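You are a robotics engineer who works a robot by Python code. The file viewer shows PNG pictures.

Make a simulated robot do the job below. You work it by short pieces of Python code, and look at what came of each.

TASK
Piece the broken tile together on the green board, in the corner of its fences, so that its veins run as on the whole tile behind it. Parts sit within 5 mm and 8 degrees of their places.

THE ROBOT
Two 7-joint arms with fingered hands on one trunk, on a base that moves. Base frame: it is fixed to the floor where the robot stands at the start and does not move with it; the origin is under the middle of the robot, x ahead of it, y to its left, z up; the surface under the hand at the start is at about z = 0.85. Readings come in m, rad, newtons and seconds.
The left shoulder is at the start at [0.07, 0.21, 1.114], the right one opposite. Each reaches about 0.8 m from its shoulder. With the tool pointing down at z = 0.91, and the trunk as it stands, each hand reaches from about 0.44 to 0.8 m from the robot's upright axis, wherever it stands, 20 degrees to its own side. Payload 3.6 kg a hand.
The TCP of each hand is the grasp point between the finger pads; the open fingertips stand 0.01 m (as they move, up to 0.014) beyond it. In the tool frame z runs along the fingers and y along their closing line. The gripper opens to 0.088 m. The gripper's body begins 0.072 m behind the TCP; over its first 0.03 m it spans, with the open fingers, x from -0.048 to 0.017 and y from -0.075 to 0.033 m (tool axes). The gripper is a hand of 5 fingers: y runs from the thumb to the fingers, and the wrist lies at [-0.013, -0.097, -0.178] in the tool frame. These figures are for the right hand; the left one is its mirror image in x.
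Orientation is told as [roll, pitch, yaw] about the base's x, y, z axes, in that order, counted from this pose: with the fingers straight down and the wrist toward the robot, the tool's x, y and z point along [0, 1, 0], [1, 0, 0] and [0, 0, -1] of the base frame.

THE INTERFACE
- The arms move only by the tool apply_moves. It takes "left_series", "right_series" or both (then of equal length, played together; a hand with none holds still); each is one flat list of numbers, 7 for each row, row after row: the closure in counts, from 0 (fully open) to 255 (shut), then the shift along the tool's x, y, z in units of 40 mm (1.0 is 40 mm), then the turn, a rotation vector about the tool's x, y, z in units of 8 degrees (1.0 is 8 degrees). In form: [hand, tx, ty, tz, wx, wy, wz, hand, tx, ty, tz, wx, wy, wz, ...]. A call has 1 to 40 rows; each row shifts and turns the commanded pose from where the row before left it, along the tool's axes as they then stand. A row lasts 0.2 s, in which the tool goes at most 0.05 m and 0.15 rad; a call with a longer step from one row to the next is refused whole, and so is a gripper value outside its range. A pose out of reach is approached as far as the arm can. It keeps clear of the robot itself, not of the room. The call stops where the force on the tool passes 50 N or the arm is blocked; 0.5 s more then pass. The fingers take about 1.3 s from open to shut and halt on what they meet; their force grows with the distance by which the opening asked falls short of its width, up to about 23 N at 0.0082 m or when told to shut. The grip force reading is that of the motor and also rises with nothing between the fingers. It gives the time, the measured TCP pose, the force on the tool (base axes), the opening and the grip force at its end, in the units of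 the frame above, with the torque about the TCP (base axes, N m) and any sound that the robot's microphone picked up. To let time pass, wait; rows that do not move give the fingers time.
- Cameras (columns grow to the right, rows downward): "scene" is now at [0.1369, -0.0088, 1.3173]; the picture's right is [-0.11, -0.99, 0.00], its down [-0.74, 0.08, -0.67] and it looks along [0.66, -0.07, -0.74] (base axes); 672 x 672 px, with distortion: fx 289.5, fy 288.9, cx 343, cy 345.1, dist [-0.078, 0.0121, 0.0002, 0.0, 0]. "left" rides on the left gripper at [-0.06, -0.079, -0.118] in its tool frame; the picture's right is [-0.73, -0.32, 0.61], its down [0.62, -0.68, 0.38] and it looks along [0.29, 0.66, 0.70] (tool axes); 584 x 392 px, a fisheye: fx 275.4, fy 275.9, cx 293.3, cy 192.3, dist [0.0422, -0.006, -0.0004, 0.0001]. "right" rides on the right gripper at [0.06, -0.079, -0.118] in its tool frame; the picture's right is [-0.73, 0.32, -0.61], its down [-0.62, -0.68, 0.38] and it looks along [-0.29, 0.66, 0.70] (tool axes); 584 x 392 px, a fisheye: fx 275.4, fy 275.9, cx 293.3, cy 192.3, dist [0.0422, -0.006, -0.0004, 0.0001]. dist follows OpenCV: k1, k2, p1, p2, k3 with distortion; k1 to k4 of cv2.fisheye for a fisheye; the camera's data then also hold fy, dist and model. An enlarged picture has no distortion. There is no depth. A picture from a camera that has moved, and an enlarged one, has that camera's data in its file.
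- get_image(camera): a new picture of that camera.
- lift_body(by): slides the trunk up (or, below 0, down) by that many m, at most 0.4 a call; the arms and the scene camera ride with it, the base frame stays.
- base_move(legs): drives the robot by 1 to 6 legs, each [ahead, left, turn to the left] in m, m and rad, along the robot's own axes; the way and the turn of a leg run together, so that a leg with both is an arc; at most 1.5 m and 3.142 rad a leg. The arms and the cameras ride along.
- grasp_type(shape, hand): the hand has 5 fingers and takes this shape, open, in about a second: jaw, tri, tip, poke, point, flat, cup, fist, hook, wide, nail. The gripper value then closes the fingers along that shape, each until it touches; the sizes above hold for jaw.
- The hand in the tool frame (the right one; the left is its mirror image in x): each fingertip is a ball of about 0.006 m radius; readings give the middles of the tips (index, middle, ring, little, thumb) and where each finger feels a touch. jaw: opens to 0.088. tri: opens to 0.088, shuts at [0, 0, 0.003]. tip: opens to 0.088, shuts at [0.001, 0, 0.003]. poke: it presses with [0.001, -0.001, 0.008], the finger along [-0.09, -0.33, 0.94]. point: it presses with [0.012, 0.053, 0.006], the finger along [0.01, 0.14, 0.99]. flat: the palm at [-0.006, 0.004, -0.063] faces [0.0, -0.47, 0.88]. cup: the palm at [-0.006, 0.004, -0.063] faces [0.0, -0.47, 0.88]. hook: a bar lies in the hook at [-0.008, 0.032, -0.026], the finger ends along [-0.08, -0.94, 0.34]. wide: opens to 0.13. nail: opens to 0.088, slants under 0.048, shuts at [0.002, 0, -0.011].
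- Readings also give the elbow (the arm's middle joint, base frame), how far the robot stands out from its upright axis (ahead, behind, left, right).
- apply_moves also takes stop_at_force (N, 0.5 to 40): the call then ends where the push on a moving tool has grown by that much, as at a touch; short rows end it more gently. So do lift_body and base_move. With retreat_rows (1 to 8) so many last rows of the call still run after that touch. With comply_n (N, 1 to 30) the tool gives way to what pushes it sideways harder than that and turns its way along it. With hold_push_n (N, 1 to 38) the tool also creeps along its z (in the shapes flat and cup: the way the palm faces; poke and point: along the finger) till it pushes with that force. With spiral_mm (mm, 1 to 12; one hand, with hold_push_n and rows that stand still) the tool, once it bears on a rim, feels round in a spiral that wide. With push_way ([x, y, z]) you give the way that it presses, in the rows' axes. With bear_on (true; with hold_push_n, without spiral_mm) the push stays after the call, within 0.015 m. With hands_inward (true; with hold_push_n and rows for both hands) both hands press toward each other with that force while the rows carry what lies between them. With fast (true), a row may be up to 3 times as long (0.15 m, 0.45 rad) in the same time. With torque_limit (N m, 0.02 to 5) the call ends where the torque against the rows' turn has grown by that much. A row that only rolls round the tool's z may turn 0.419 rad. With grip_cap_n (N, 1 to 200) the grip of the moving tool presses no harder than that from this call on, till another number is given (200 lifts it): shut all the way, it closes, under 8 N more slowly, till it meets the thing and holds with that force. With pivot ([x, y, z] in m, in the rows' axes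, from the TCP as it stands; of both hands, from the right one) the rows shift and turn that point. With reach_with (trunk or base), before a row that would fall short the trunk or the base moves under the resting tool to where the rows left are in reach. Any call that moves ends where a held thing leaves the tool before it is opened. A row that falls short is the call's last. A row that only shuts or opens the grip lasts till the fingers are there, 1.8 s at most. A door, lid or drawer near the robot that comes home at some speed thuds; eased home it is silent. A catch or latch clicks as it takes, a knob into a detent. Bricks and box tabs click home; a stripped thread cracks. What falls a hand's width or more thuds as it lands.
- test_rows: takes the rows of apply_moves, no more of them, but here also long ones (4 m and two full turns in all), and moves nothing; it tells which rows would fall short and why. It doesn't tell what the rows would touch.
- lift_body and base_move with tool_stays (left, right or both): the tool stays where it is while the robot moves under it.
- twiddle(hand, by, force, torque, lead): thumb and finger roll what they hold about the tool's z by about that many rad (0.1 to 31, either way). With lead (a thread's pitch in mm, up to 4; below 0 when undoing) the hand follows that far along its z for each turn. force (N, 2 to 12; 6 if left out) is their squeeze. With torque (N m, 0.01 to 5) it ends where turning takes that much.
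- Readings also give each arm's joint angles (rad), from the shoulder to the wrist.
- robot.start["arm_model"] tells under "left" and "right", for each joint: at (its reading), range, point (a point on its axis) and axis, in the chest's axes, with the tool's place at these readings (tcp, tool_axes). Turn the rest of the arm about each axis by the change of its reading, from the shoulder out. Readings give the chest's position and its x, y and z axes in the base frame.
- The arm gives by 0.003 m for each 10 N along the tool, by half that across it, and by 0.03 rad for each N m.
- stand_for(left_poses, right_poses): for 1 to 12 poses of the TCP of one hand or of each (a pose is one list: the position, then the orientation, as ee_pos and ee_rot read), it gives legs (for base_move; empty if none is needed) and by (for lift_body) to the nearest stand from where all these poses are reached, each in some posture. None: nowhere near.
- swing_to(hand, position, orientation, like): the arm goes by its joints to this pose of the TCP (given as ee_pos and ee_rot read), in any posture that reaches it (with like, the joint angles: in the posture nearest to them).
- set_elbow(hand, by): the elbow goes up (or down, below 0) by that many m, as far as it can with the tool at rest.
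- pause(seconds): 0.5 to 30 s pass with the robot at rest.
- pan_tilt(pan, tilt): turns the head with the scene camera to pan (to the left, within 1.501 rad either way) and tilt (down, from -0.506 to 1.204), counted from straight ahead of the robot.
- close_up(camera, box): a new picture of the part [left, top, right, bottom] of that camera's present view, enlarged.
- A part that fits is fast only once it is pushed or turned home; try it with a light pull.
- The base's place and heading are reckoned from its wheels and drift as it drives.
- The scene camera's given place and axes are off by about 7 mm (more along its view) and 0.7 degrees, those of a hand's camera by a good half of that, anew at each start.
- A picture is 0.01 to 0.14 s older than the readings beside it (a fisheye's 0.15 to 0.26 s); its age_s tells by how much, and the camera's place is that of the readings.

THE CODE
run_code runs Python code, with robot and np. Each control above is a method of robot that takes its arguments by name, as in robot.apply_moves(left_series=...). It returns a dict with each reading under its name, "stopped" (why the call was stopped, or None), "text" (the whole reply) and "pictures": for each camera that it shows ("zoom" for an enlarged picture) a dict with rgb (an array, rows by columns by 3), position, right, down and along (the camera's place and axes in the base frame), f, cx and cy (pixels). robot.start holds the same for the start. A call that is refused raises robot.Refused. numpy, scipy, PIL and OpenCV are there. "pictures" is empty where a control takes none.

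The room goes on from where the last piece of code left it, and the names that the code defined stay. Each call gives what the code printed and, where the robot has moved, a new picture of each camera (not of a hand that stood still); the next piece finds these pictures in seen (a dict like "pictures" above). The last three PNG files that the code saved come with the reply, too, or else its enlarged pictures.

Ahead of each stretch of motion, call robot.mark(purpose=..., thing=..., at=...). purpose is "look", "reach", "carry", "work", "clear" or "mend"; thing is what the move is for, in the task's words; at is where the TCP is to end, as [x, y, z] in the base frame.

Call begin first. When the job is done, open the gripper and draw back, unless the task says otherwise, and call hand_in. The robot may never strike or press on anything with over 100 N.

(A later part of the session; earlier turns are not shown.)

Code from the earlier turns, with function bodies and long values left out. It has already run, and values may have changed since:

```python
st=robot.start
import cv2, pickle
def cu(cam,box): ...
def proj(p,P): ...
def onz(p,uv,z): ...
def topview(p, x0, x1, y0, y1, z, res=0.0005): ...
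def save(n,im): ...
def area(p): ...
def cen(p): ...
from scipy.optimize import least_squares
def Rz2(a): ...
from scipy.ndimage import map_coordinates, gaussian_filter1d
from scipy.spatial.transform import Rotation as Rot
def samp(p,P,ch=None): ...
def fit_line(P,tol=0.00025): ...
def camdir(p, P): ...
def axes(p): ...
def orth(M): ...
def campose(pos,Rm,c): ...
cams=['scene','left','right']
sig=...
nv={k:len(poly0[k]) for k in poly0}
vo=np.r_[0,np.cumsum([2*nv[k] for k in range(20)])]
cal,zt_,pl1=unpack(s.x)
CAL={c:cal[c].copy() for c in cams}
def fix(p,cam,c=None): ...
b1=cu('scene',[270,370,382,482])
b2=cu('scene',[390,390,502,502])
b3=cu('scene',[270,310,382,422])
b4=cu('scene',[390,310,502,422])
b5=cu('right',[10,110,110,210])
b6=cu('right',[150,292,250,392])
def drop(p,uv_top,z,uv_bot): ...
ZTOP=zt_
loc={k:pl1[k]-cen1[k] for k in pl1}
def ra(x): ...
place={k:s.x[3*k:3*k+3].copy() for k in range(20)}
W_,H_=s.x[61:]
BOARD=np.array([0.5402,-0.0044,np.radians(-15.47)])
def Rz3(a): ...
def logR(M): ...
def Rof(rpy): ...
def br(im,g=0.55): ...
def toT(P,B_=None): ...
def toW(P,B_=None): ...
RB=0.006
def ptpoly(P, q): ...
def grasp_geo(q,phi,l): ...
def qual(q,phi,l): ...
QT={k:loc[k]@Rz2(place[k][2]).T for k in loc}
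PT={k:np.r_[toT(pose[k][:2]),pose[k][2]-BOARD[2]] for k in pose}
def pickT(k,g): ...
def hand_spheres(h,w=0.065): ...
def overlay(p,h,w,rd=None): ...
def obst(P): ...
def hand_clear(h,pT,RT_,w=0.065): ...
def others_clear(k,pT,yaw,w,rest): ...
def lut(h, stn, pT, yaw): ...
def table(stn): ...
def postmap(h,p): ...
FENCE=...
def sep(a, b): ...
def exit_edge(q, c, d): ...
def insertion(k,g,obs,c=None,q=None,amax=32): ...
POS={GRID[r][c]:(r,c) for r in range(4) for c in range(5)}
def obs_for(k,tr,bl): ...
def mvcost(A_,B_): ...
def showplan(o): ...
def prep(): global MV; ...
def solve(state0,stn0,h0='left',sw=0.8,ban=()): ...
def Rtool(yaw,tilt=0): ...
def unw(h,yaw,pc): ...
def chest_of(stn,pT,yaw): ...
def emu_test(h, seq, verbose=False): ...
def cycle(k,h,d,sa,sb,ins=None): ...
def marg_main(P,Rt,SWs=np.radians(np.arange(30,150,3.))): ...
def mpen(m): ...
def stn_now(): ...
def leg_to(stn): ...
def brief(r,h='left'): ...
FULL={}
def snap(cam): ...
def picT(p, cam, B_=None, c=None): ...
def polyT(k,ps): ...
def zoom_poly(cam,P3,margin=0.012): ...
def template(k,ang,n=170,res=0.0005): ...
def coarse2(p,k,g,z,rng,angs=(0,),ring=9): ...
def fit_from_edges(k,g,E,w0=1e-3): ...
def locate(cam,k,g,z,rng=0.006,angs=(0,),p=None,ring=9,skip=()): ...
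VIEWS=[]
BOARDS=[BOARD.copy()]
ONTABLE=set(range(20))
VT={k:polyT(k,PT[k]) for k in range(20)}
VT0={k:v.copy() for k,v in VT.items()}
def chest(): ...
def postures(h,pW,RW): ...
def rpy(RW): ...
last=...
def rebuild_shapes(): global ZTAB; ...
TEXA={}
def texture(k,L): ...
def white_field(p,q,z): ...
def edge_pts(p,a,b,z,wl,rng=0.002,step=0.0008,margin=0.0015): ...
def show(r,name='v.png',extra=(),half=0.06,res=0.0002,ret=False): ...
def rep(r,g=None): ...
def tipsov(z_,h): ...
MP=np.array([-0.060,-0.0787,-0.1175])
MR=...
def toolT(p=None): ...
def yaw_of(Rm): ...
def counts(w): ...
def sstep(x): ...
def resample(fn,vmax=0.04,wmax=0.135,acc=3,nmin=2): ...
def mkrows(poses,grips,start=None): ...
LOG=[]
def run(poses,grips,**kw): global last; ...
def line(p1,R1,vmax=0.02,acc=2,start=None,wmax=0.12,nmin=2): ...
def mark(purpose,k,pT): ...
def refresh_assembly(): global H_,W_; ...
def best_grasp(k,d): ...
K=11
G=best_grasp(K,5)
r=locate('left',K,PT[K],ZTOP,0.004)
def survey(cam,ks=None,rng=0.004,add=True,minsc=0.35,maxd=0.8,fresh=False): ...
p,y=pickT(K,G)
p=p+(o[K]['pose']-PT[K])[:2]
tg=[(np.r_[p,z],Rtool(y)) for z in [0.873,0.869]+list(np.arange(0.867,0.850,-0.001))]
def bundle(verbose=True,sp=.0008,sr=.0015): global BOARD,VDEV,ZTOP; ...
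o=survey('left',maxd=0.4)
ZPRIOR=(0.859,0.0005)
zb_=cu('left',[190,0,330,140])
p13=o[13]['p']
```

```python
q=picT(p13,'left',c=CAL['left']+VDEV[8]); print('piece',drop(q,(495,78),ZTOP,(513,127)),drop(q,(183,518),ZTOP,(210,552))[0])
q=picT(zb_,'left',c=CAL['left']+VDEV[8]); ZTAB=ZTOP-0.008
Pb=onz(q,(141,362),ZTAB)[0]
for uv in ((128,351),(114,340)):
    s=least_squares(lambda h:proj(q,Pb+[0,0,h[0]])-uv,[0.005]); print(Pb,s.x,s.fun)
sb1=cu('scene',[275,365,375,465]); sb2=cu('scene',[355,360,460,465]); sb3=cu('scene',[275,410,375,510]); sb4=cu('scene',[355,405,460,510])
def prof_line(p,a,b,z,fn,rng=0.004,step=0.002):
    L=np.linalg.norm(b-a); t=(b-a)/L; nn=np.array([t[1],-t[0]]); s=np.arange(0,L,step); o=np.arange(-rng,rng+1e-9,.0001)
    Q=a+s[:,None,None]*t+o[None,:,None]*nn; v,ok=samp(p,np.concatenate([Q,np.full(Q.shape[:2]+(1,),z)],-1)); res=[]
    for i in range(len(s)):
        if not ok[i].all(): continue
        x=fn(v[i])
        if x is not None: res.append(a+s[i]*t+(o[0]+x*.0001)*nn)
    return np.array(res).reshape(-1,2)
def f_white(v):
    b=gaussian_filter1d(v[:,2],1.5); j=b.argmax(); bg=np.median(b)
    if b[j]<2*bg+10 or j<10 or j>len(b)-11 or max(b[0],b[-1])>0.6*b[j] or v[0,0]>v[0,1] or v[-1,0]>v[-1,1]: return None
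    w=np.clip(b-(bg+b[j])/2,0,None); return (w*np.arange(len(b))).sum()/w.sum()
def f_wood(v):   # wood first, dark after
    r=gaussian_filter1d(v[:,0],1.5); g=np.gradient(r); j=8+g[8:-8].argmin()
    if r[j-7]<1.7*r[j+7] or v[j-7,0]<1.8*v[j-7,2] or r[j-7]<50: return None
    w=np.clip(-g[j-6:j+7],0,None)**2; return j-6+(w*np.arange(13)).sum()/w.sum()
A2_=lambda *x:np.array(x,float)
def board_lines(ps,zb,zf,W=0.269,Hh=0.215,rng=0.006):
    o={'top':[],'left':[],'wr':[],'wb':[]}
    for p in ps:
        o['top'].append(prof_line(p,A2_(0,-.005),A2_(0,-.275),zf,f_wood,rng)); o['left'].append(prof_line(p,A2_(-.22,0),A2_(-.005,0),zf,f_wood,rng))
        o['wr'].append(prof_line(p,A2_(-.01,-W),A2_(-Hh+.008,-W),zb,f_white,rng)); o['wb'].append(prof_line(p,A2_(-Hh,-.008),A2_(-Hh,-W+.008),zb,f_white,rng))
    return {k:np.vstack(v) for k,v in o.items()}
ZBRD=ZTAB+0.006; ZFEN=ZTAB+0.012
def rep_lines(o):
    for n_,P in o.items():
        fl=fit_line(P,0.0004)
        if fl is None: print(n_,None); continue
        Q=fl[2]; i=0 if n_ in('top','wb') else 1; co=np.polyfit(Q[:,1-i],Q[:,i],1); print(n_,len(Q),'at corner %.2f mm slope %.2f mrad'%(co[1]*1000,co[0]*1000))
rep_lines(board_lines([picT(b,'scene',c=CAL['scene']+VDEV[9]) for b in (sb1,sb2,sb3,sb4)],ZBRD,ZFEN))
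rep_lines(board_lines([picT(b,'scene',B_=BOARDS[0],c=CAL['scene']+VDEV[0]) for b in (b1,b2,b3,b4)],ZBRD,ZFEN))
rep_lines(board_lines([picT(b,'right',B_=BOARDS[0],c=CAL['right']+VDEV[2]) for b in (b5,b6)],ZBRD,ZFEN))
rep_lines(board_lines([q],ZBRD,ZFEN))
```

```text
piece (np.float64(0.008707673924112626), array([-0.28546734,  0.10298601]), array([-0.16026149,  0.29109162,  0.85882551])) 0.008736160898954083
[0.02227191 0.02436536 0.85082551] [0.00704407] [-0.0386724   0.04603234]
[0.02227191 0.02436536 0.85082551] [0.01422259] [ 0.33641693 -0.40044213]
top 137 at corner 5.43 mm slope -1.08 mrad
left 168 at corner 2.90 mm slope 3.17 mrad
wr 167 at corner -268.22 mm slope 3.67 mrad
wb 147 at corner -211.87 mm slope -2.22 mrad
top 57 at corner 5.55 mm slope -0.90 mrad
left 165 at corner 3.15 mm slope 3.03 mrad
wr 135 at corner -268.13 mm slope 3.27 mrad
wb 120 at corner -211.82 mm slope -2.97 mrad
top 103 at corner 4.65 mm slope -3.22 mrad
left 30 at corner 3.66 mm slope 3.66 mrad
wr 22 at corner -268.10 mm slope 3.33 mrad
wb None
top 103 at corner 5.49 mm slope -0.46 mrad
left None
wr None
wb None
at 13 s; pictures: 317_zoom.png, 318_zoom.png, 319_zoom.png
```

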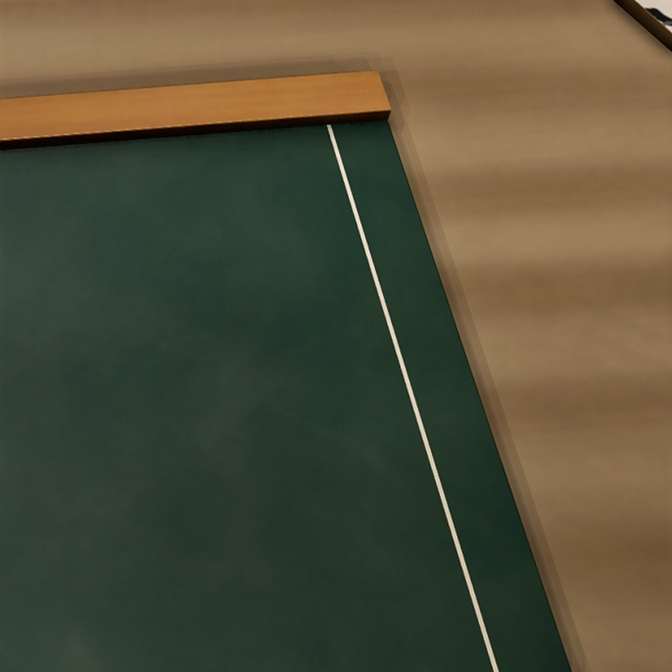

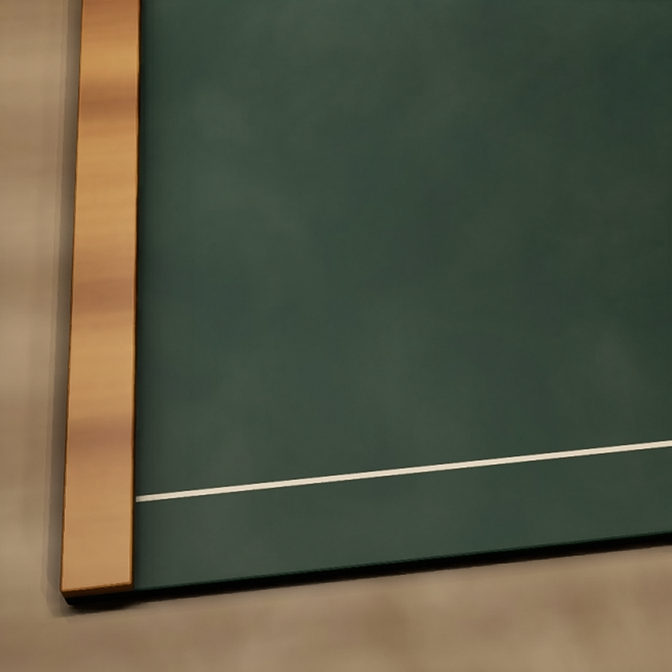

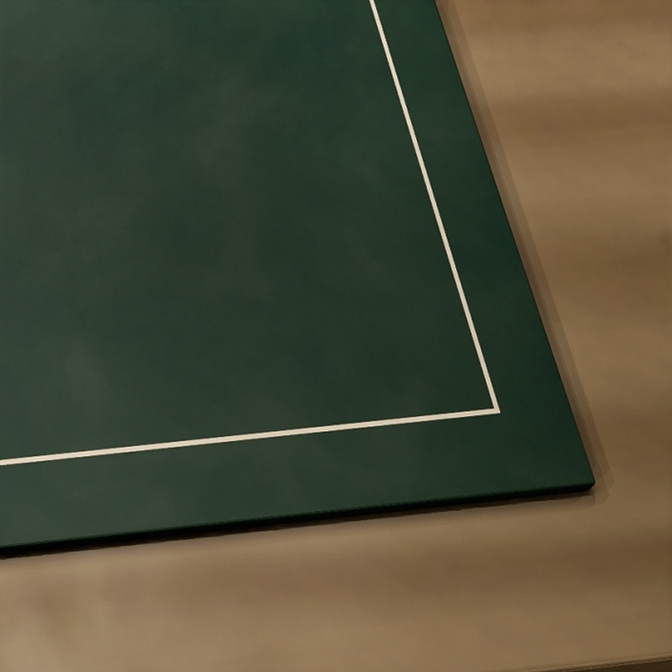

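```python
THK=0.0087; ZTAB=ZTOP-THK; ZBRD=ZTAB+0.007; ZFEN=ZBRD+0.007
o=board_lines([picT(b,'scene',c=CAL['scene']+VDEV[9]) for b in (sb1,sb2,sb3,sb4)],ZBRD,ZFEN); rep_lines(o)
def reanchor(dx,dy,th):
    global BOARD
    S_=np.array([dx,dy,th])
    for b in range(len(BOARDS)): BOARDS[b]=np.r_[toW(S_[:2],BOARDS[b]),BOARDS[b][2]+th]
    BOARD=BOARDS[-1].copy()
    for k in range(20):
        VT[k]=toT(VT[k],S_); VT0[k]=toT(VT0[k],S_); PT[k]=np.r_[toT(PT[k][:2],S_),PT[k][2]-th]
reanchor(0.0043,0.0027,0.0028)
rep_lines(board_lines([picT(b,'scene',c=CAL['scene']+VDEV[9]) for b in (sb1,sb2,sb3,sb4)],ZBRD,ZFEN))
G=best_grasp(K,5); r=locate('left',K,PT[K],ZTOP,0.003); rep(r,PT[K]); PTm=PT[K].copy(); PT[K]=r['pose'].copy(); p,y=pickT(K,G); P,Rm=toolT(); print('offset to grasp centre',np.round((p-P[:2])*1000,1),np.degrees(y-yaw_of(Rm)))
mark('reach',K,P)
tg=[(np.r_[p,P[2]+0.0008],Rm)]*1
run(tg+tg,[counts(G['w']+0.008),255],grip_cap_n=9); print(last['left_fingertips'])
r=locate('left',K,PT[K],ZTOP,0.004); rep(r,PT[K]); show(r)
```

```text
top 158 at corner 4.51 mm slope -3.36 mrad
left 168 at corner 2.74 mm slope 3.18 mrad
wr 167 at corner -268.11 mm slope 3.67 mrad
wb 147 at corner -211.96 mm slope -2.23 mrad
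top 158 at corner 0.20 mm slope -0.68 mrad
left 168 at corner 0.06 mm slope 0.42 mrad
wr 167 at corner -270.79 mm slope 0.88 mrad
wb 147 at corner -216.26 mm slope 0.57 mrad
piece 11 pose [-0.0443  0.367 ] 15.4 sc 0.35 res 0.29 {0: 53, 1: 22, 3: 26} diff mm/deg 0.0 0.3 -0.1
offset to grasp centre [0.2 0.6] 0.08980560025588125
t 14.5 n2 stop None | tcpT [-0.0453  0.3663  0.8597] err mm [-1.  -1.3 -1.5] mrad [-1  1  2] | read-cam [-0.8 -0.9  2.5] | F [0.1, 0.0, 0.9] gap 0.0477 grip 9.4
{'left_touch': [[-0.0067, 0.0261, 0.0029], [0.0081, 0.0286, 0.0029], None, None, [0.0003, -0.0246, 0.0014]], "left joints allow a turn about the tool's z of": [0.349, -1.047]}
[[-0.0081, 0.0312, 0.0026], [0.0071, 0.0316, 0.0029], [0.0209, -0.0061, -0.0533], [0.0305, -0.0063, -0.058], [-0.0006, -0.0296, 0.0024]]
piece 11 pose [-0.0447  0.3647] 17.3 sc 0.30 res 0.39 {0: 53, 1: 24} diff mm/deg -0.5 -2.3 1.9
at 15 s; pictures: scene, left, v.png
```

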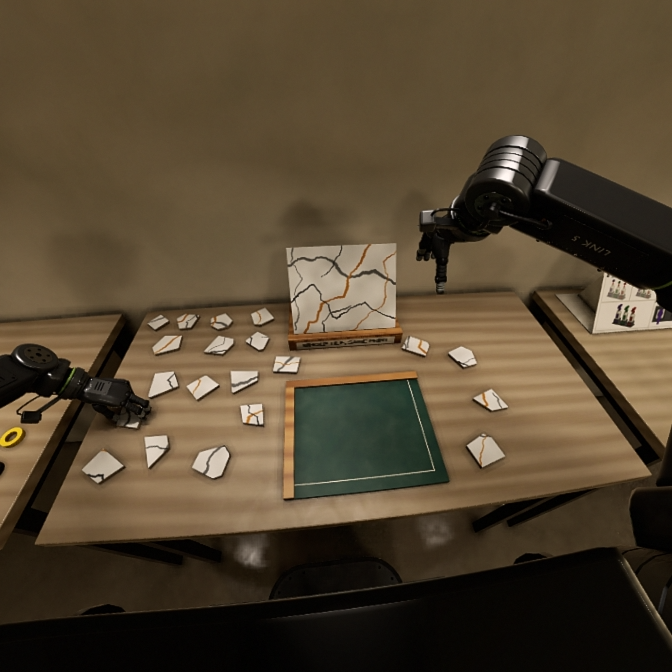

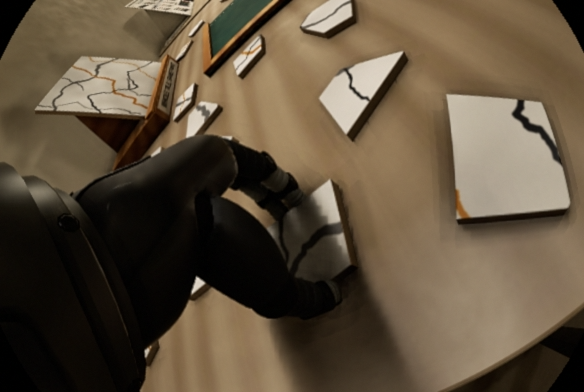

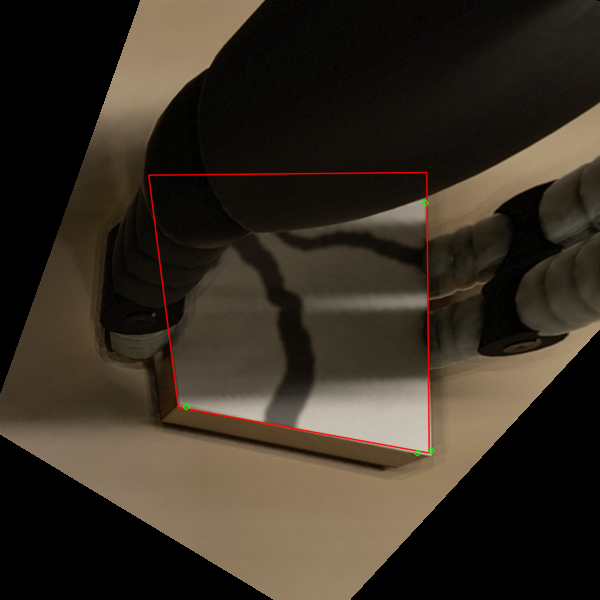

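```python
ZB_TOP=ZBRD+THK
TGT={k:np.r_[place[k][:2]*(0.2670/W_),place[k][2]] for k in place}
PLACED={}; DEV=np.zeros(6)
def picT(p,cam,B_=None,c=None):
    B_=BOARD if B_ is None else B_
    if c is None: c=CAL[cam]+(DEV if cam=='left' else 0)
    q=fix(p,cam,c); q['position']=toT(q['position'],B_)
    for a in ('right','down','along'): q[a]=Rz3(-B_[2])@q[a]
    return q
def toolT():
    p=FULL['left']; o,Rc=campose(p['position'],axes(p),DEV); Rm=Rc@MR.T
    return toT(o-Rm@MP),Rz3(-BOARD[2])@Rm
LINES={'top':(0,0.0002,0.0),'left':(1,0.0001,0.0),'wr':(1,-0.2708,0.0),'wb':(0,-0.2163,0.0)}
def board_views(cam):
    f=picT(FULL[cam],cam); ps=[]; h,w=f['rgb'].shape[:2]
    for c in [(-.03,-.03),(-.11,0),(-.19,-.02),(0,-.13),(-.03,-.24),(-.11,-.27),(-.19,-.24),(-.216,-.13)]:
        P=np.r_[c,ZBRD]; D=np.linalg.norm(P-f['position'])
        if (P-f['position'])@f['along']<0.3*D: continue
        uv=proj(f,P)
        if not(-20<uv[0]<w+20 and -20<uv[1]<h+20): continue
        hf=np.clip(0.055/D*f['f'],48,120); l=np.clip(uv[0]-hf,0,w-2*hf); t=np.clip(uv[1]-hf,0,h-2*hf); ps.append(cu(cam,[l,t,l+2*hf,t+2*hf]))
    return ps
def localize(cam='left',maxd=0.36,board=True,nmax=6,add=False,verbose=True):
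    """refine the hand camera's pose from still things (shards on the table, lines of the board)"""
    global DEV
    DEV=np.zeros(6); f=FULL[cam]; q0=picT(f,cam); ob=[]; vob=[]; used=[]
    ks=sorted(ONTABLE,key=lambda k:np.linalg.norm(PT[k][:2]-q0['position'][:2]))
    for k in ks:
        if len(used)>=nmax or np.linalg.norm(np.r_[PT[k][:2],ZTOP]-q0['position'])>maxd: break
        r=locate(cam,k,PT[k],ZTOP,0.005)
        if r and r['sc']>0.3 and len(r['E'])>=3 and r['res']<0.8 and sum(v[1] for v in r['E'].values())>90:
            Q=polyT(k,PT[k]); used.append(k)
            for e,d in r['dirs'].items():
                a,b=Q[e],Q[(e+1)%nv[k]]; t=(b-a)/np.linalg.norm(b-a); nn=np.array([t[1],-t[0]]); ob+=[(x,ZTOP,nn,nn@a,1.) for x in d]; vob.append((k,e,d))
    if board and np.linalg.norm(q0['position']-[-.1,-.13,ZBRD])<0.42:
        ps=[picT(p,cam) for p in board_views(cam)]
        if ps:
          for n_,P in board_lines(ps,ZBRD,ZFEN,0.2708,0.2163,0.005).items():
            i=LINES[n_][0]; P=P[np.linalg.norm(P-q0['position'][:2],axis=1)<0.3]; fl=fit_line(P,0.0004)
            if fl is None or len(fl[2])<12 or abs(fl[1][i])>0.03: continue
            c,t,Q=fl; s=(Q-c)@t
            if np.ptp(s)<0.02: continue
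            z=ZFEN if n_ in('top','left') else ZBRD; used.append(n_)
            ob+=[(x,z,np.eye(2)[i],LINES[n_][1],1. if n_[0]=='w' else 2.5) for x in camdir(q0,np.c_[[c+s.min()*t,c+s.max()*t],[z,z]])]
    if not ob: print('no landmarks'); return
    Dd=np.array([o[0] for o in ob]); zz=np.array([o[1] for o in ob]); NN=np.array([o[2] for o in ob]); cc_=np.array([o[3] for o in ob]); ww=np.array([o[4] for o in ob])
    def fr(x):
        q=picT(f,cam,c=CAL[cam]+x); d=Dd@axes(q).T; t=(zz-q['position'][2])/d[:,2]; P=q['position']+d*t[:,None]
        return np.r_[((P[:,:2]*NN).sum(1)-cc_)/((0.00012+0.0006*t)*ww),x/np.r_[[.0012]*3,[.002]*3]]
    s=least_squares(fr,np.zeros(6),loss='soft_l1',x_scale=.001); DEV=s.x
    if add and vob: VIEWS.append((cam,len(BOARDS)-1,f['position'],axes(f),vob))
    if verbose: print('loc',used,'dev',np.round(DEV*1000,1),'rms %.2f'%np.sqrt(np.mean(s.fun[:-6]**2)),'tcp',np.round(toolT()[0],4))
_run=run
def run(poses,grips,**kw):
    global last,DEV
    last=robot.apply_moves(left_series=mkrows(poses,grips),**kw); DEV=np.zeros(6)
    if 'left' in last['pictures']: FULL['left']=last['pictures']['left']
    else: snap('left')
    P,Rm=toolT(); e=P-poses[-1][0]; er=logR(Rm@poses[-1][1].T); LOG.append((P,Rm,dict((k,v) for k,v in last.items() if k!='pictures')))
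    print('t %.1f n%d stop %s | err mm %s mrad %s | F %s gap %.4f grip %.1f touch %s'%(last['time_s'],len(poses),last['stopped'],np.round(e*1000,1),np.round(er*1000).astype(int),last['left_ft_force'],last['left_finger_gap'],last['left_gripper_force'],[i for i,x in enumerate(last.get('left_touch',[])) if x]))
    ex={k:v for k,v in last.items() if k not in st and k!='left_touch' and 'joints allow' not in k and not k.startswith('stopped')}
    if ex: print(ex)
    return last
def unwrapT(yaw,pT):
    s_=stn_now(); pc,y=chest_of(s_,np.r_[pT[:2],0.87],yaw); return unw('left',y,pc)+s_[2]
def transit(p1,yaw1,zc,via=None,start=None,yaw0=None,vmax=0.04,up=0.022,wmax=0.135):
    """rise, travel while turning, come down; one smooth path"""
    p0,Rm0=toolT() if start is None else start
    y0=unwrapT(yaw_of(Rm0),p0) if yaw0 is None else yaw0; y1=unwrapT(yaw1,p1); w0=logR(Rm0@Rtool(y0).T)
    a=0.12 if p0[2]<zc-0.015 else 0.0; c=(p0[:2]+p1[:2])/2 if via is None else 2*np.array(via)-(p0[:2]+p1[:2])/2
    def fn(s):
        u=sstep((s-a)/(0.97-a)); xy=(1-u)**2*p0[:2]+2*u*(1-u)*c+u*u*p1[:2]
        t=np.clip(s/0.35,0,1); z=p0[2]+(zc-p0[2])*(1-(1-t)**2)+(p1[2]-zc)*sstep((s-0.65)/0.35)
        return np.r_[xy,z],Rot.from_rotvec(w0*(1-sstep((s-a)/0.4))).as_matrix()@Rtool(y0+(y1-y0)*u)
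    return resample(fn,vmax,wmax)
def check(poses,w=0.065):
    c=min(hand_clear('left',p,Rm,w) for p,Rm in poses); out_=[]
    ps=poses if len(poses)<=40 else [poses[i] for i in np.unique(np.linspace(0,len(poses)-1,40).round().astype(int))]
    r=robot.test_rows(left_series=mkrows(ps,0)); m=r.get('left hand would fall short')
    print('check n=%d clear %.0f mm'%(len(poses),c*1000),'reach ok' if m is None else m[:260]); return m is None and c>0.002
def obst(P):
    def box(lo,hi): return np.linalg.norm(np.maximum(np.maximum(np.array(lo)-P,P-np.array(hi)),0),axis=-1)
    d1=0.333-P[...,0]; d2=box((0.126,-0.285,0),(0.30,0.014,0.890))
    nn=np.array([-0.86,0,0.511]); f_=(P-[0.148,0,0.890])@nn
    dy=np.maximum(np.maximum(P[...,1]-0.002,-0.272-P[...,1]),0); dzz=np.maximum(P[...,2]-1.08,0)
    d3=np.hypot(np.maximum(np.maximum(f_,dzz),0),dy)
    return np.minimum(np.minimum(d1,d2),d3)
def obs_now(): return FENCE+[polyT(j,PLACED[j]) for j in PLACED]
def set_inhand(k,ps,z):
    global INH
    P,Rm=toolT(); y=yaw_of(Rm); INH=dict(k=k,xy=Rz2(-y)@(ps[:2]-P[:2]),th=ps[2]-y,dz=P[2]-z)
def tool_for(ps):
    y=ps[2]-INH['th']; return ps[:2]-Rz2(y)@INH['xy'],y
PT[K]=PTm; ONTABLE.discard(K); localize(add=False)
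r=locate('left',K,r['pose'],ZTOP,0.002); rep(r); set_inhand(K,r['pose'],ZTOP); print(INH)
INSR=insertion(K,G,obs_now(),c=TGT[K][:2]); print(INSR)
SET=TGT[K]+np.r_[INSR['d']*(INSR['l']+0.002),0]; p,y=tool_for(SET); pz=np.r_[p,ZB_TOP+INH['dz']+0.018]
path=transit(pz,y,0.905)
if check(path):
    mark('carry',K,pz-[0,0,0.018]); run(path,255); localize(add=True); print(last['left_fingertips'],last['left_touch'])
    P,Rm=toolT(); y=yaw_of(Rm); g=np.r_[P[:2]+Rz2(y)@INH['xy'],y+INH['th']]
    r=locate('left',K,g,P[2]-INH['dz'],0.004); rep(r,g); show(r)
```

```text
loc [12, 13] dev [-1.1  0.6 -1.6 -0.4  0.4  0.4] rms 0.18 tcp [-0.0446  0.3676  0.8612]
piece 11 pose [-0.0436  0.3647] 17.3 sc 0.31 res 0.42 {0: 52, 1: 26} 
{'k': 11, 'xy': array([0.00296765, 0.00081039]), 'th': np.float64(1.8099020148559788), 'dz': np.float64(0.002398324063874524)}
{'cost': np.float64(20.60575874328493), 'd': array([-0.9961947 , -0.08715574]), 'l': np.float64(0.017999999999999995), 'an': np.float64(1.7600423248926862), 'fing': np.False_, 'edge': np.int64(3), 'shift': np.float64(0.00302879371642466)}
check n=15 clear 121 mm reach ok
t 18.9 n15 stop None | err mm [ 2.1 -0.2 -2.8] mrad [4 0 0] | F [0.2, 0.4, -0.8] gap 0.0476 grip 9.3 touch [0, 1, 4]
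loc [14, 'top', 'left', 'wr'] dev [-2.3  1.2 -0.3 -1.3 -1.2  0.8] rms 0.26 tcp [-0.0469 -0.0257  0.8847]
[[-0.0067, 0.0312, 0.0041], [0.0071, 0.0316, 0.0029], [0.0212, -0.0027, -0.0553], [0.0303, -0.0054, -0.0588], [0.0006, -0.0291, 0.0034]] [[-0.007, 0.027, 0.0028], [0.008, 0.0276, 0.0035], None, None, [-0.0002, -0.0256, 0.003]]
piece 11 pose [-0.0448 -0.0244] 107.0 sc 0.48 res 0.76 {0: 51, 1: 29, 3: 16} diff mm/deg -0.9 0.4 0.1
at 19 s; pictures: scene, left, v.png
```

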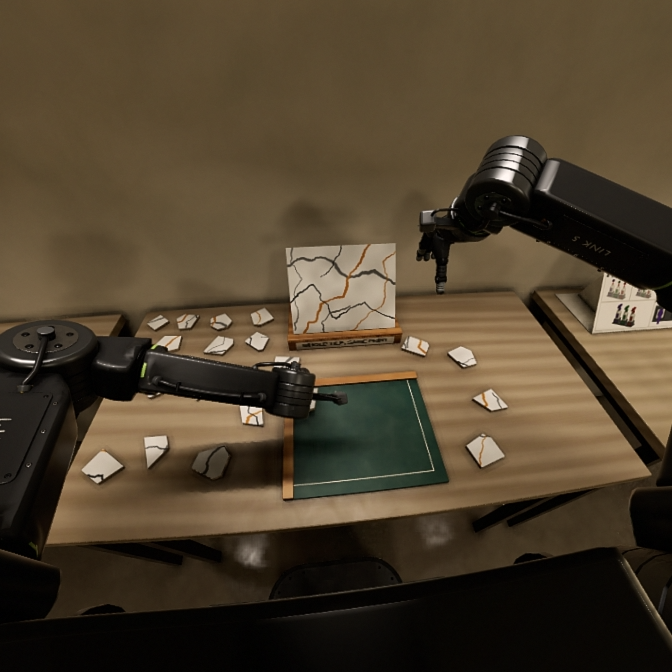

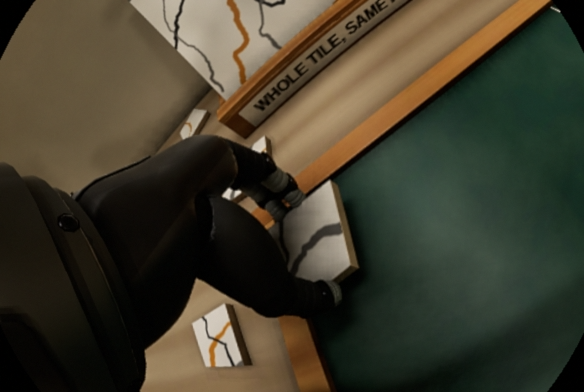

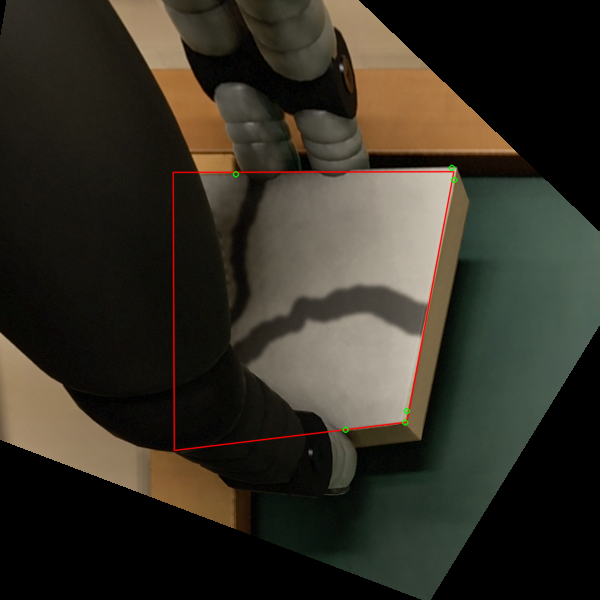

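```python
def vein_feat(im,res,inside=None):
    f=np.maximum(im.astype(np.float32),1); ks=int(0.011/res)|1; ker=cv2.getStructuringElement(cv2.MORPH_ELLIPSE,(ks,ks))
    bg=cv2.GaussianBlur(cv2.morphologyEx(cv2.GaussianBlur(f,(0,0),1),cv2.MORPH_CLOSE,ker),(0,0),2)
    return np.clip((1-f[...,2]/bg[...,2]-0.15)/0.4,0,1),bg[...,2]
TF={}
def tfeat(k):
    if k not in TF:
        res=0.00025; im,m=template(k,0,340,res); im=im.copy(); me=cv2.erode(m,np.ones((5,5),np.uint8)); im[me==0]=np.percentile(im[me>0],70,axis=0)
        TF[k]=vein_feat(im,res)[0]
    return TF[k]
def fit6(r,free=(1,1,1,1,1,1),sigs=(0.0012,0.0005),useE=True,inset=0.0022):
    """pose of a shard from veins and edges: x,y,theta,dz,tilt x,tilt y"""
    k,q,z,c=r['k'],r['q'],r['z'],r['pose'].copy(); res=0.00025; half=0.055
    im,e=topview(q,c[0]-half,c[0]+half,c[1]-half,c[1]+half,z,res); F,bg=vein_feat(im,res)
    g=np.arange(-.04,.04,.0007); L=np.stack(np.meshgrid(g,g),-1).reshape(-1,2); L=L[ptpoly(L,loc[k])[0]<-inset]
    look=lambda A_,P:map_coordinates(A_,[(c[0]+half-P[:,0])/res-.5,(c[1]+half-P[:,1])/res-.5],order=1)
    P=L@Rz2(c[2]).T+c[:2]; wl=np.percentile(look(bg,P),85)
    valid=cv2.erode(((bg>0.28*wl)&(e>2)).astype(np.uint8),np.ones((17,17),np.uint8)).astype(np.float32); L=L[look(valid,P)>.5]
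    free=np.array(free,bool); x=np.r_[c,0,0,0]; o=q['position']
    def toplane(x,L):
        Q=L@Rz2(x[2]).T; P=np.c_[Q+x[:2],z+x[3]+Q@x[4:6]]; return (o+(P-o)*((z-o[2])/(P[:,2]-o[2]))[:,None])[:,:2]
    for sg in sigs:
        T_=map_coordinates(cv2.GaussianBlur(tfeat(k),(0,0),sg/res),[170-L[:,0]/res-.5,170-L[:,1]/res-.5],order=1); Fb=cv2.GaussianBlur(F,(0,0),sg/res)
        def f(v):
            y=x.copy(); y[free]=v; rr=[(look(Fb,toplane(y,L))-T_)/0.35]; Q=toplane(y,loc[k])
            if useE:
              for e_,(ends,n_) in r['E'].items():
                a,b=Q[e_],Q[(e_+1)%nv[k]]; t=(b-a)/np.linalg.norm(b-a); rr.append((ends[:,:2]-a)@[t[1],-t[0]]/0.0002*min(1,np.sqrt(n_/25)))
            rr.append((y-np.r_[c,0,0,0])/[.005,.005,.1,.003,.1,.1]); return np.concatenate(rr)
        s=least_squares(f,x[free],loss='soft_l1',x_scale=np.array([.001,.001,.03,.001,.03,.03])[free],diff_step=None,max_nfev=40); x[free]=s.x
    a,b=look(Fb,toplane(x,L)),T_; ncc=np.corrcoef(a,b)[0,1] if len(L)>50 else 0
    return x,ncc
x6,ncc=fit6(r); print(np.round(x6*[1000,1000,57.3,1000,57.3,57.3],2),ncc,np.round(g*[1000,1000,57.3],2))
print(np.round(fit6(r,useE=False)[0]*[1000,1000,57.3,1000,57.3,57.3],2))
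```

```text
[-45.29 -25.1  106.13   0.93  -0.72  -2.57] 0.9868397615246095 [-43.96 -24.75 106.84]
[-4.4690e+01 -2.4640e+01  1.0625e+02  1.0000e-02 -4.1000e-01 -2.2800e+00]
at 19 s; pictures: none, as the robot has not moved
```

```python
def inhand_measure(showit=False):
    P,Rm=toolT(); y=yaw_of(Rm); g=np.r_[P[:2]+Rz2(y)@INH['xy'],y+INH['th']]; z=P[2]-INH['dz']
    r=locate('left',INH['k'],g,z,0.005,angs=(-5,0,5)); x6,ncc=fit6(r)
    print('in hand: diff',np.round((x6[:3]-g)*[1000,1000,57.3],1),'dz %.1f tilt'%(x6[3]*1000),np.round(np.degrees(x6[4:]),1),'ncc %.2f'%ncc,{e:v[1] for e,v in r['E'].items()})
    if showit: r['pose']=x6[:3]; show(r)
    return x6,z+x6[3],ncc
x6,z,ncc=inhand_measure(); set_inhand(K,x6[:3],z); print(INH)
SET=TGT[K]+np.array([-0.020,-0.0035,0]); p,y=tool_for(SET); pz=np.r_[p,ZB_TOP+max(INH['dz'],0.002)]
mark('carry',K,pz)
P,Rm=toolT(); mid=np.r_[p,pz[2]+0.008]
run(line(mid,Rtool(y),0.006,1.5)+[(pz+[0,0,d],Rtool(y)) for d in (0.004,0.0015,0)],255,stop_at_force=5)
localize(); print(pz)
```

```text
in hand: diff [-1.6 -0.5 -0.8] dz 1.2 tilt [-0.8 -2.8] ncc 0.99 {0: 51, 1: 31, 3: 17}
{'k': 11, 'xy': array([0.0013856 , 0.00038233]), 'th': np.float64(1.7951251169179752), 'dz': np.float64(0.00119244856383538)}
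t 20.5 n6 stop None | err mm [-0.5 -3.4 -0.4] mrad [ 3  4 -1] | F [-0.6, -1.6, 2.7] gap 0.0476 grip 8.8 touch [0, 1, 4]
loc [14, 'top', 'left'] dev [-3.1  0.3 -0.8 -0.6 -1.1  0.2] rms 0.23 tcp [-0.0473 -0.0304  0.8699]
[-0.04694933 -0.02940819  0.86782551]
at 21 s; pictures: scene, left, 350_zoom.png, 351_zoom.png, 352_zoom.png
```

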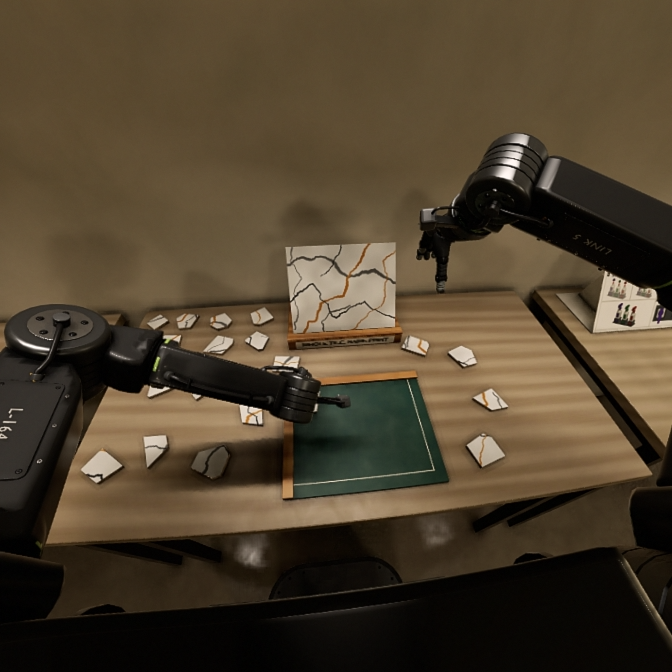

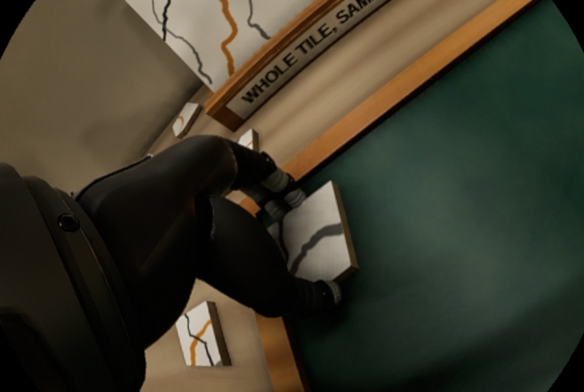

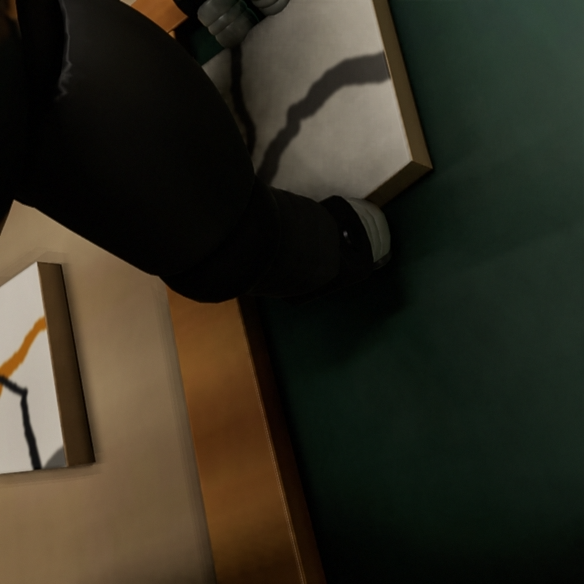

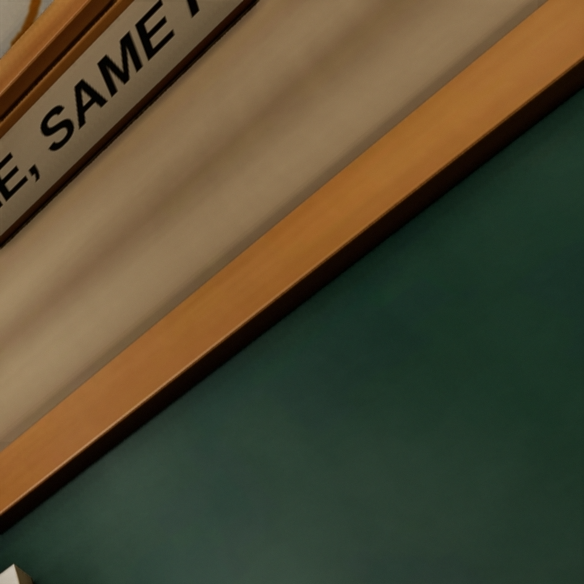

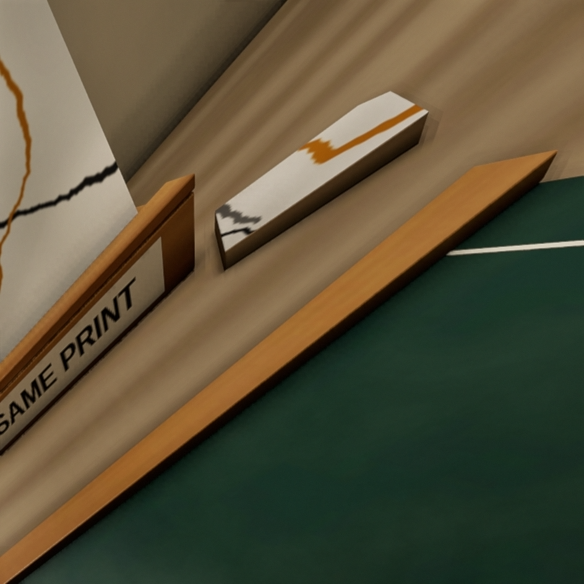

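```python
def tipvec(fing,w=None):
    if w is None:
        t=np.array(last['left_fingertips']); return t[:2].mean(0) if fing else t[4]
    return np.array([0,w/2+0.006,0.0033]) if fing else np.array([0,-w/2-0.006,0.0029])
def pose_ball(Pb,yaw,tilt,tv):
    Rm=Rtool(yaw,tilt); return np.array(Pb)-Rm@tv,Rm
ZBALL=ZBRD+0.0072
def release_tilt(w,fing,ball_xy=None,yaw1=None,lift=0.0135):
    global WOPEN,TILT,FING
    WOPEN=w; FING=fing; P,Rm=toolT(); y=yaw_of(Rm); tv=tipvec(fing,w); TILT=np.arcsin(lift/(w+0.012))*(1 if fing else -1)
    B0=P+Rm@tv; B1=np.r_[B0[:2] if ball_xy is None else ball_xy,ZBALL]; yaw1=y if yaw1 is None else y+(yaw1-y+np.pi)%(2*np.pi)-np.pi
    ps=[(P,Rm)]
    for f_,h_ in ((0.2,0),(0.55,0.1),(0.85,0.55),(1,1)):
        ps.append(pose_ball(np.r_[B0[:2]+(B1-B0)[:2]*h_,B0[2]+(B1[2]-B0[2])*f_],y+(yaw1-y)*h_,TILT*f_,tv))
    return ps
ps=release_tilt(G['w']+0.007,False)
mark('work',K,ps[-1][0])
if check(ps):
    run(ps,counts(WOPEN)); localize(add=True); print(last['left_fingertips'])
    r=locate('left',K,SET,ZB_TOP,0.004); rep(r,SET); x6,ncc=fit6(r); print(np.round(x6*[1000,1000,57.3,1000,57.3,57.3],2),ncc)
    P,Rm=toolT(); Bl=P+Rm@tipvec(False); print('thumb ball',np.round(Bl,4),'gap to shard',ptpoly(Bl[:2],polyT(K,r['pose']))[0]-RB,'finger z',(P+Rm@tipvec(True))[2]-ZBRD-RB)
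    show(r,extra=FENCE+[polyT(K,TGT[K])])
```

```text
check n=5 clear 116 mm reach ok
t 22.8 n5 stop None | err mm [ 0.  -3.1  0.6] mrad [-5  7  4] | F [-0.4, -0.3, 5.7] gap 0.0598 grip 0.0 touch [4]
loc [14, 'top', 'left'] dev [-3.2  1.5  1.2 -0.6  1.8  2.2] rms 0.56 tcp [-0.0482 -0.03    0.8751]
[[-0.0075, 0.0351, 0.0029], [0.007, 0.0365, 0.0036], [0.0206, -0.0042, -0.0538], [0.0308, -0.0057, -0.0579], [0.0002, -0.037, 0.003]]
piece 11 pose [-0.0448 -0.0292] 106.3 sc 0.61 res 2.63 {0: 51, 1: 62, 2: 16, 3: 27} diff mm/deg 0.8 -0.2 -0.5
[-4.6050e+01 -2.9650e+01  1.0606e+02  1.5400e+00  2.9000e-01 -4.0000e-02] 0.9967203849731763
thumb ball [-0.084  -0.0324  0.8655] gap to shard [0.00640795] finger z 0.015181561076817346
at 23 s; pictures: scene, left, v.png
```

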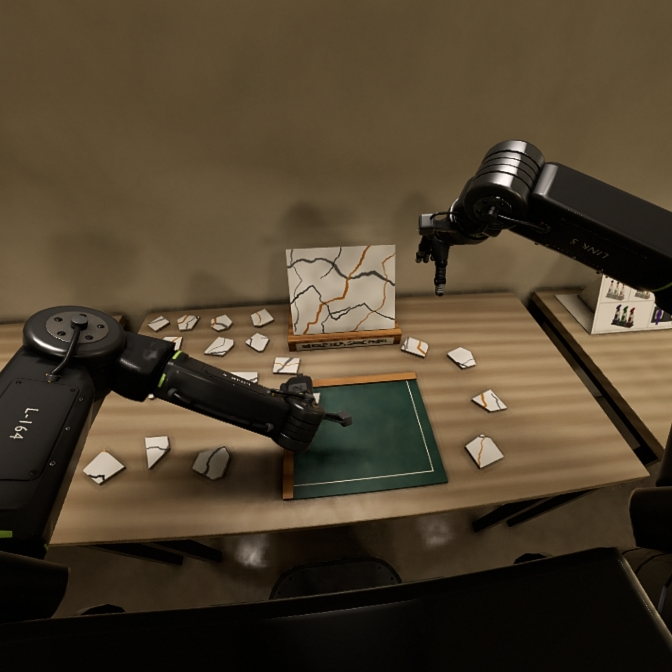

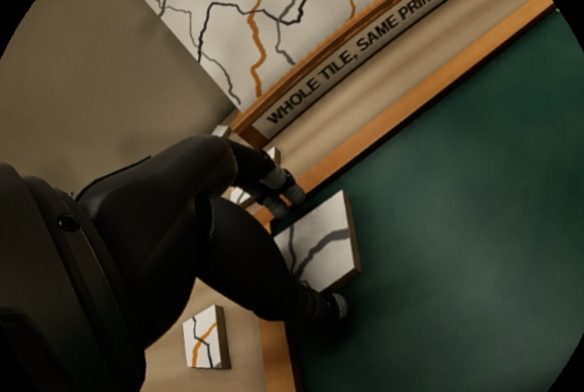

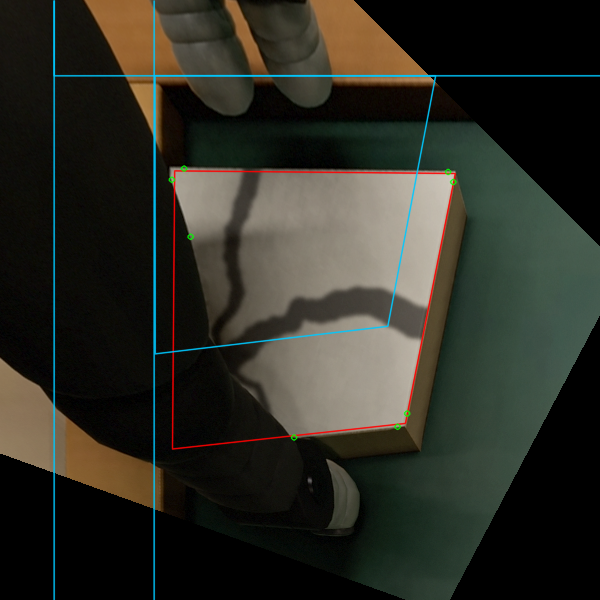

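```python
print(last['left_touch'],last['left_ee_pos'],last['chest position'])
def line_obs(ps,cam,B_=None,c=None,maxr=0.9):
    qs=[picT(p,cam,B_,c) for p in ps]; o=[]
    for n_,P in board_lines(qs,ZBRD,ZFEN,0.2708,0.2163,0.005).items():
        i=LINES[n_][0]; P=P[np.linalg.norm(P-qs[0]['position'][:2],axis=1)<maxr]; fl=fit_line(P,0.0004)
        if fl is None or len(fl[2])<12 or abs(fl[1][i])>0.03: continue
        c_,t,Q=fl; s=(Q-c_)@t; z=ZFEN if n_ in('top','left') else ZBRD
        if np.ptp(s)>0.02: o.append((n_,camdir(qs[0],np.c_[[c_+s.min()*t,c_+s.max()*t],[z,z]])))
    return o
LV={0:line_obs([b1,b2,b3,b4],'scene',BOARDS[0],CAL['scene']+VDEV[0]),2:line_obs([b5,b6],'right',BOARDS[0],CAL['right']+VDEV[2]),8:line_obs([zb_],'left',None,CAL['left']+VDEV[8]),9:line_obs([sb1,sb2,sb3,sb4],'scene',None,CAL['scene']+VDEV[9])}
LV[len(VIEWS)-1]=line_obs(board_views('left'),'left',maxr=0.4)
for k in (16,10,6,9,15,17):
    r_=locate('left',k,PT[k],ZTOP,0.006)
    if r_:
        rep(r_,PT[k])
        if r_['sc']>0.5 and len(r_['E'])>=3 and r_['res']<1: VIEWS[-1][4].extend([(k,e,d) for e,d in r_['dirs'].items()])
print({i:[n for n,d in v] for i,v in LV.items()})
bundle(); print(np.round(VDEV[8:]*1000,1))
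def fit_board():
    def f(x):
        r=[]
        for i,ob in LV.items():
            c,b,pos,ax,_=VIEWS[i]; o,Rm=campose(pos,ax,CAL[c]+VDEV[i])
            for n_,d in ob:
                z=x[4] if n_ in('top','left') else x[3]; D=d@Rm.T; t=(z-o[2])/D[:,2]; P=toT(toT((o+D*t[:,None])[:,:2],BOARDS[b]),x[:3])
                r+=list({'top':P[:,0],'left':P[:,1],'wr':P[:,1]+x[5],'wb':P[:,0]+x[6]}[n_]/(0.0003+0.0005*t))
        return np.array(r)
    s=least_squares(f,[0,0,0,ZBRD,ZFEN,.2708,.2163],loss='soft_l1',x_scale=.001); print(np.round(s.x,4),np.round(np.sqrt(np.diag(np.linalg.inv(s.jac.T@s.jac))),4),np.round(s.fun,1)); return s.x
xb=fit_board(); print('table',ZTOP-THK)
save('v.png',br(cu('left',[250,230,400,380])['rgb'],.5))
```

```text
[None, None, None, None, [-0.0045, -0.0408, 0.0083]] [0.49, -0.0218, 0.8742] [0.0305, 0.0697, 1.2161]
piece 10 pose [0.077  0.0209] 15.9 sc 0.10 res 0.28 {0: 18, 1: 18, 2: 11, 3: 18} diff mm/deg 1.2 0.4 0.4
piece 6 pose [0.1626 0.1058] 15.4 sc 0.13 res 9.00 {} diff mm/deg -1.5 6.0 0.0
piece 9 pose [0.045  0.1281] 17.3 sc 0.11 res 0.00 {1: 9} diff mm/deg 6.4 3.2 1.9
{0: ['top', 'left', 'wr', 'wb'], 2: ['top', 'left', 'wr'], 8: ['top'], 9: ['top', 'left', 'wr', 'wb'], 11: ['top', 'left']}
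ztop 0.8587 +-0.0005 rms 0.36 area 0.05742
scene [ -1.9  -5.1 -13.7] [ 0.35  0.29 -0.56] [1.3 0.9 1.5]
left [-4.3 -0.6  1.9] [ 0.32  0.1  -0.16] [0.6 0.7 0.8]
board [ 0.5462 -0.0021 -0.2669] view dev rms mm/mrad [0.7 0.4 0.5 0.7 0.8 0.8]
[[ 0.4  0.1 -0.1  0.7 -1.8 -1.3]
 [-0.3 -0.2  0.1  0.   0.1 -0.1]
 [-0.5  0.1 -1.  -0.5 -0.7  0.4]
 [-1.1  0.2  0.7 -0.3  0.9  0.8]]
[ 1.100e-03 -1.100e-03  8.000e-04  8.585e-01  8.645e-01  2.711e-01
  2.177e-01] [0.0004 0.0003 0.001  0.0067 0.0004 0.0024 0.0023] [-0.3 -0.   0.3  0.2  0.   0.  -0.1  0.1 -0.2  0.   0.3  0.3  0.1  0.1
 -0.5 -0.5 -0.3 -0.2  0.2  0.2 -0.1 -0.2  0.2 -0.2  1.2  0.5 -2.2 -0.1]
table 0.8500198351754208
at 23 s; pictures: v.png
```

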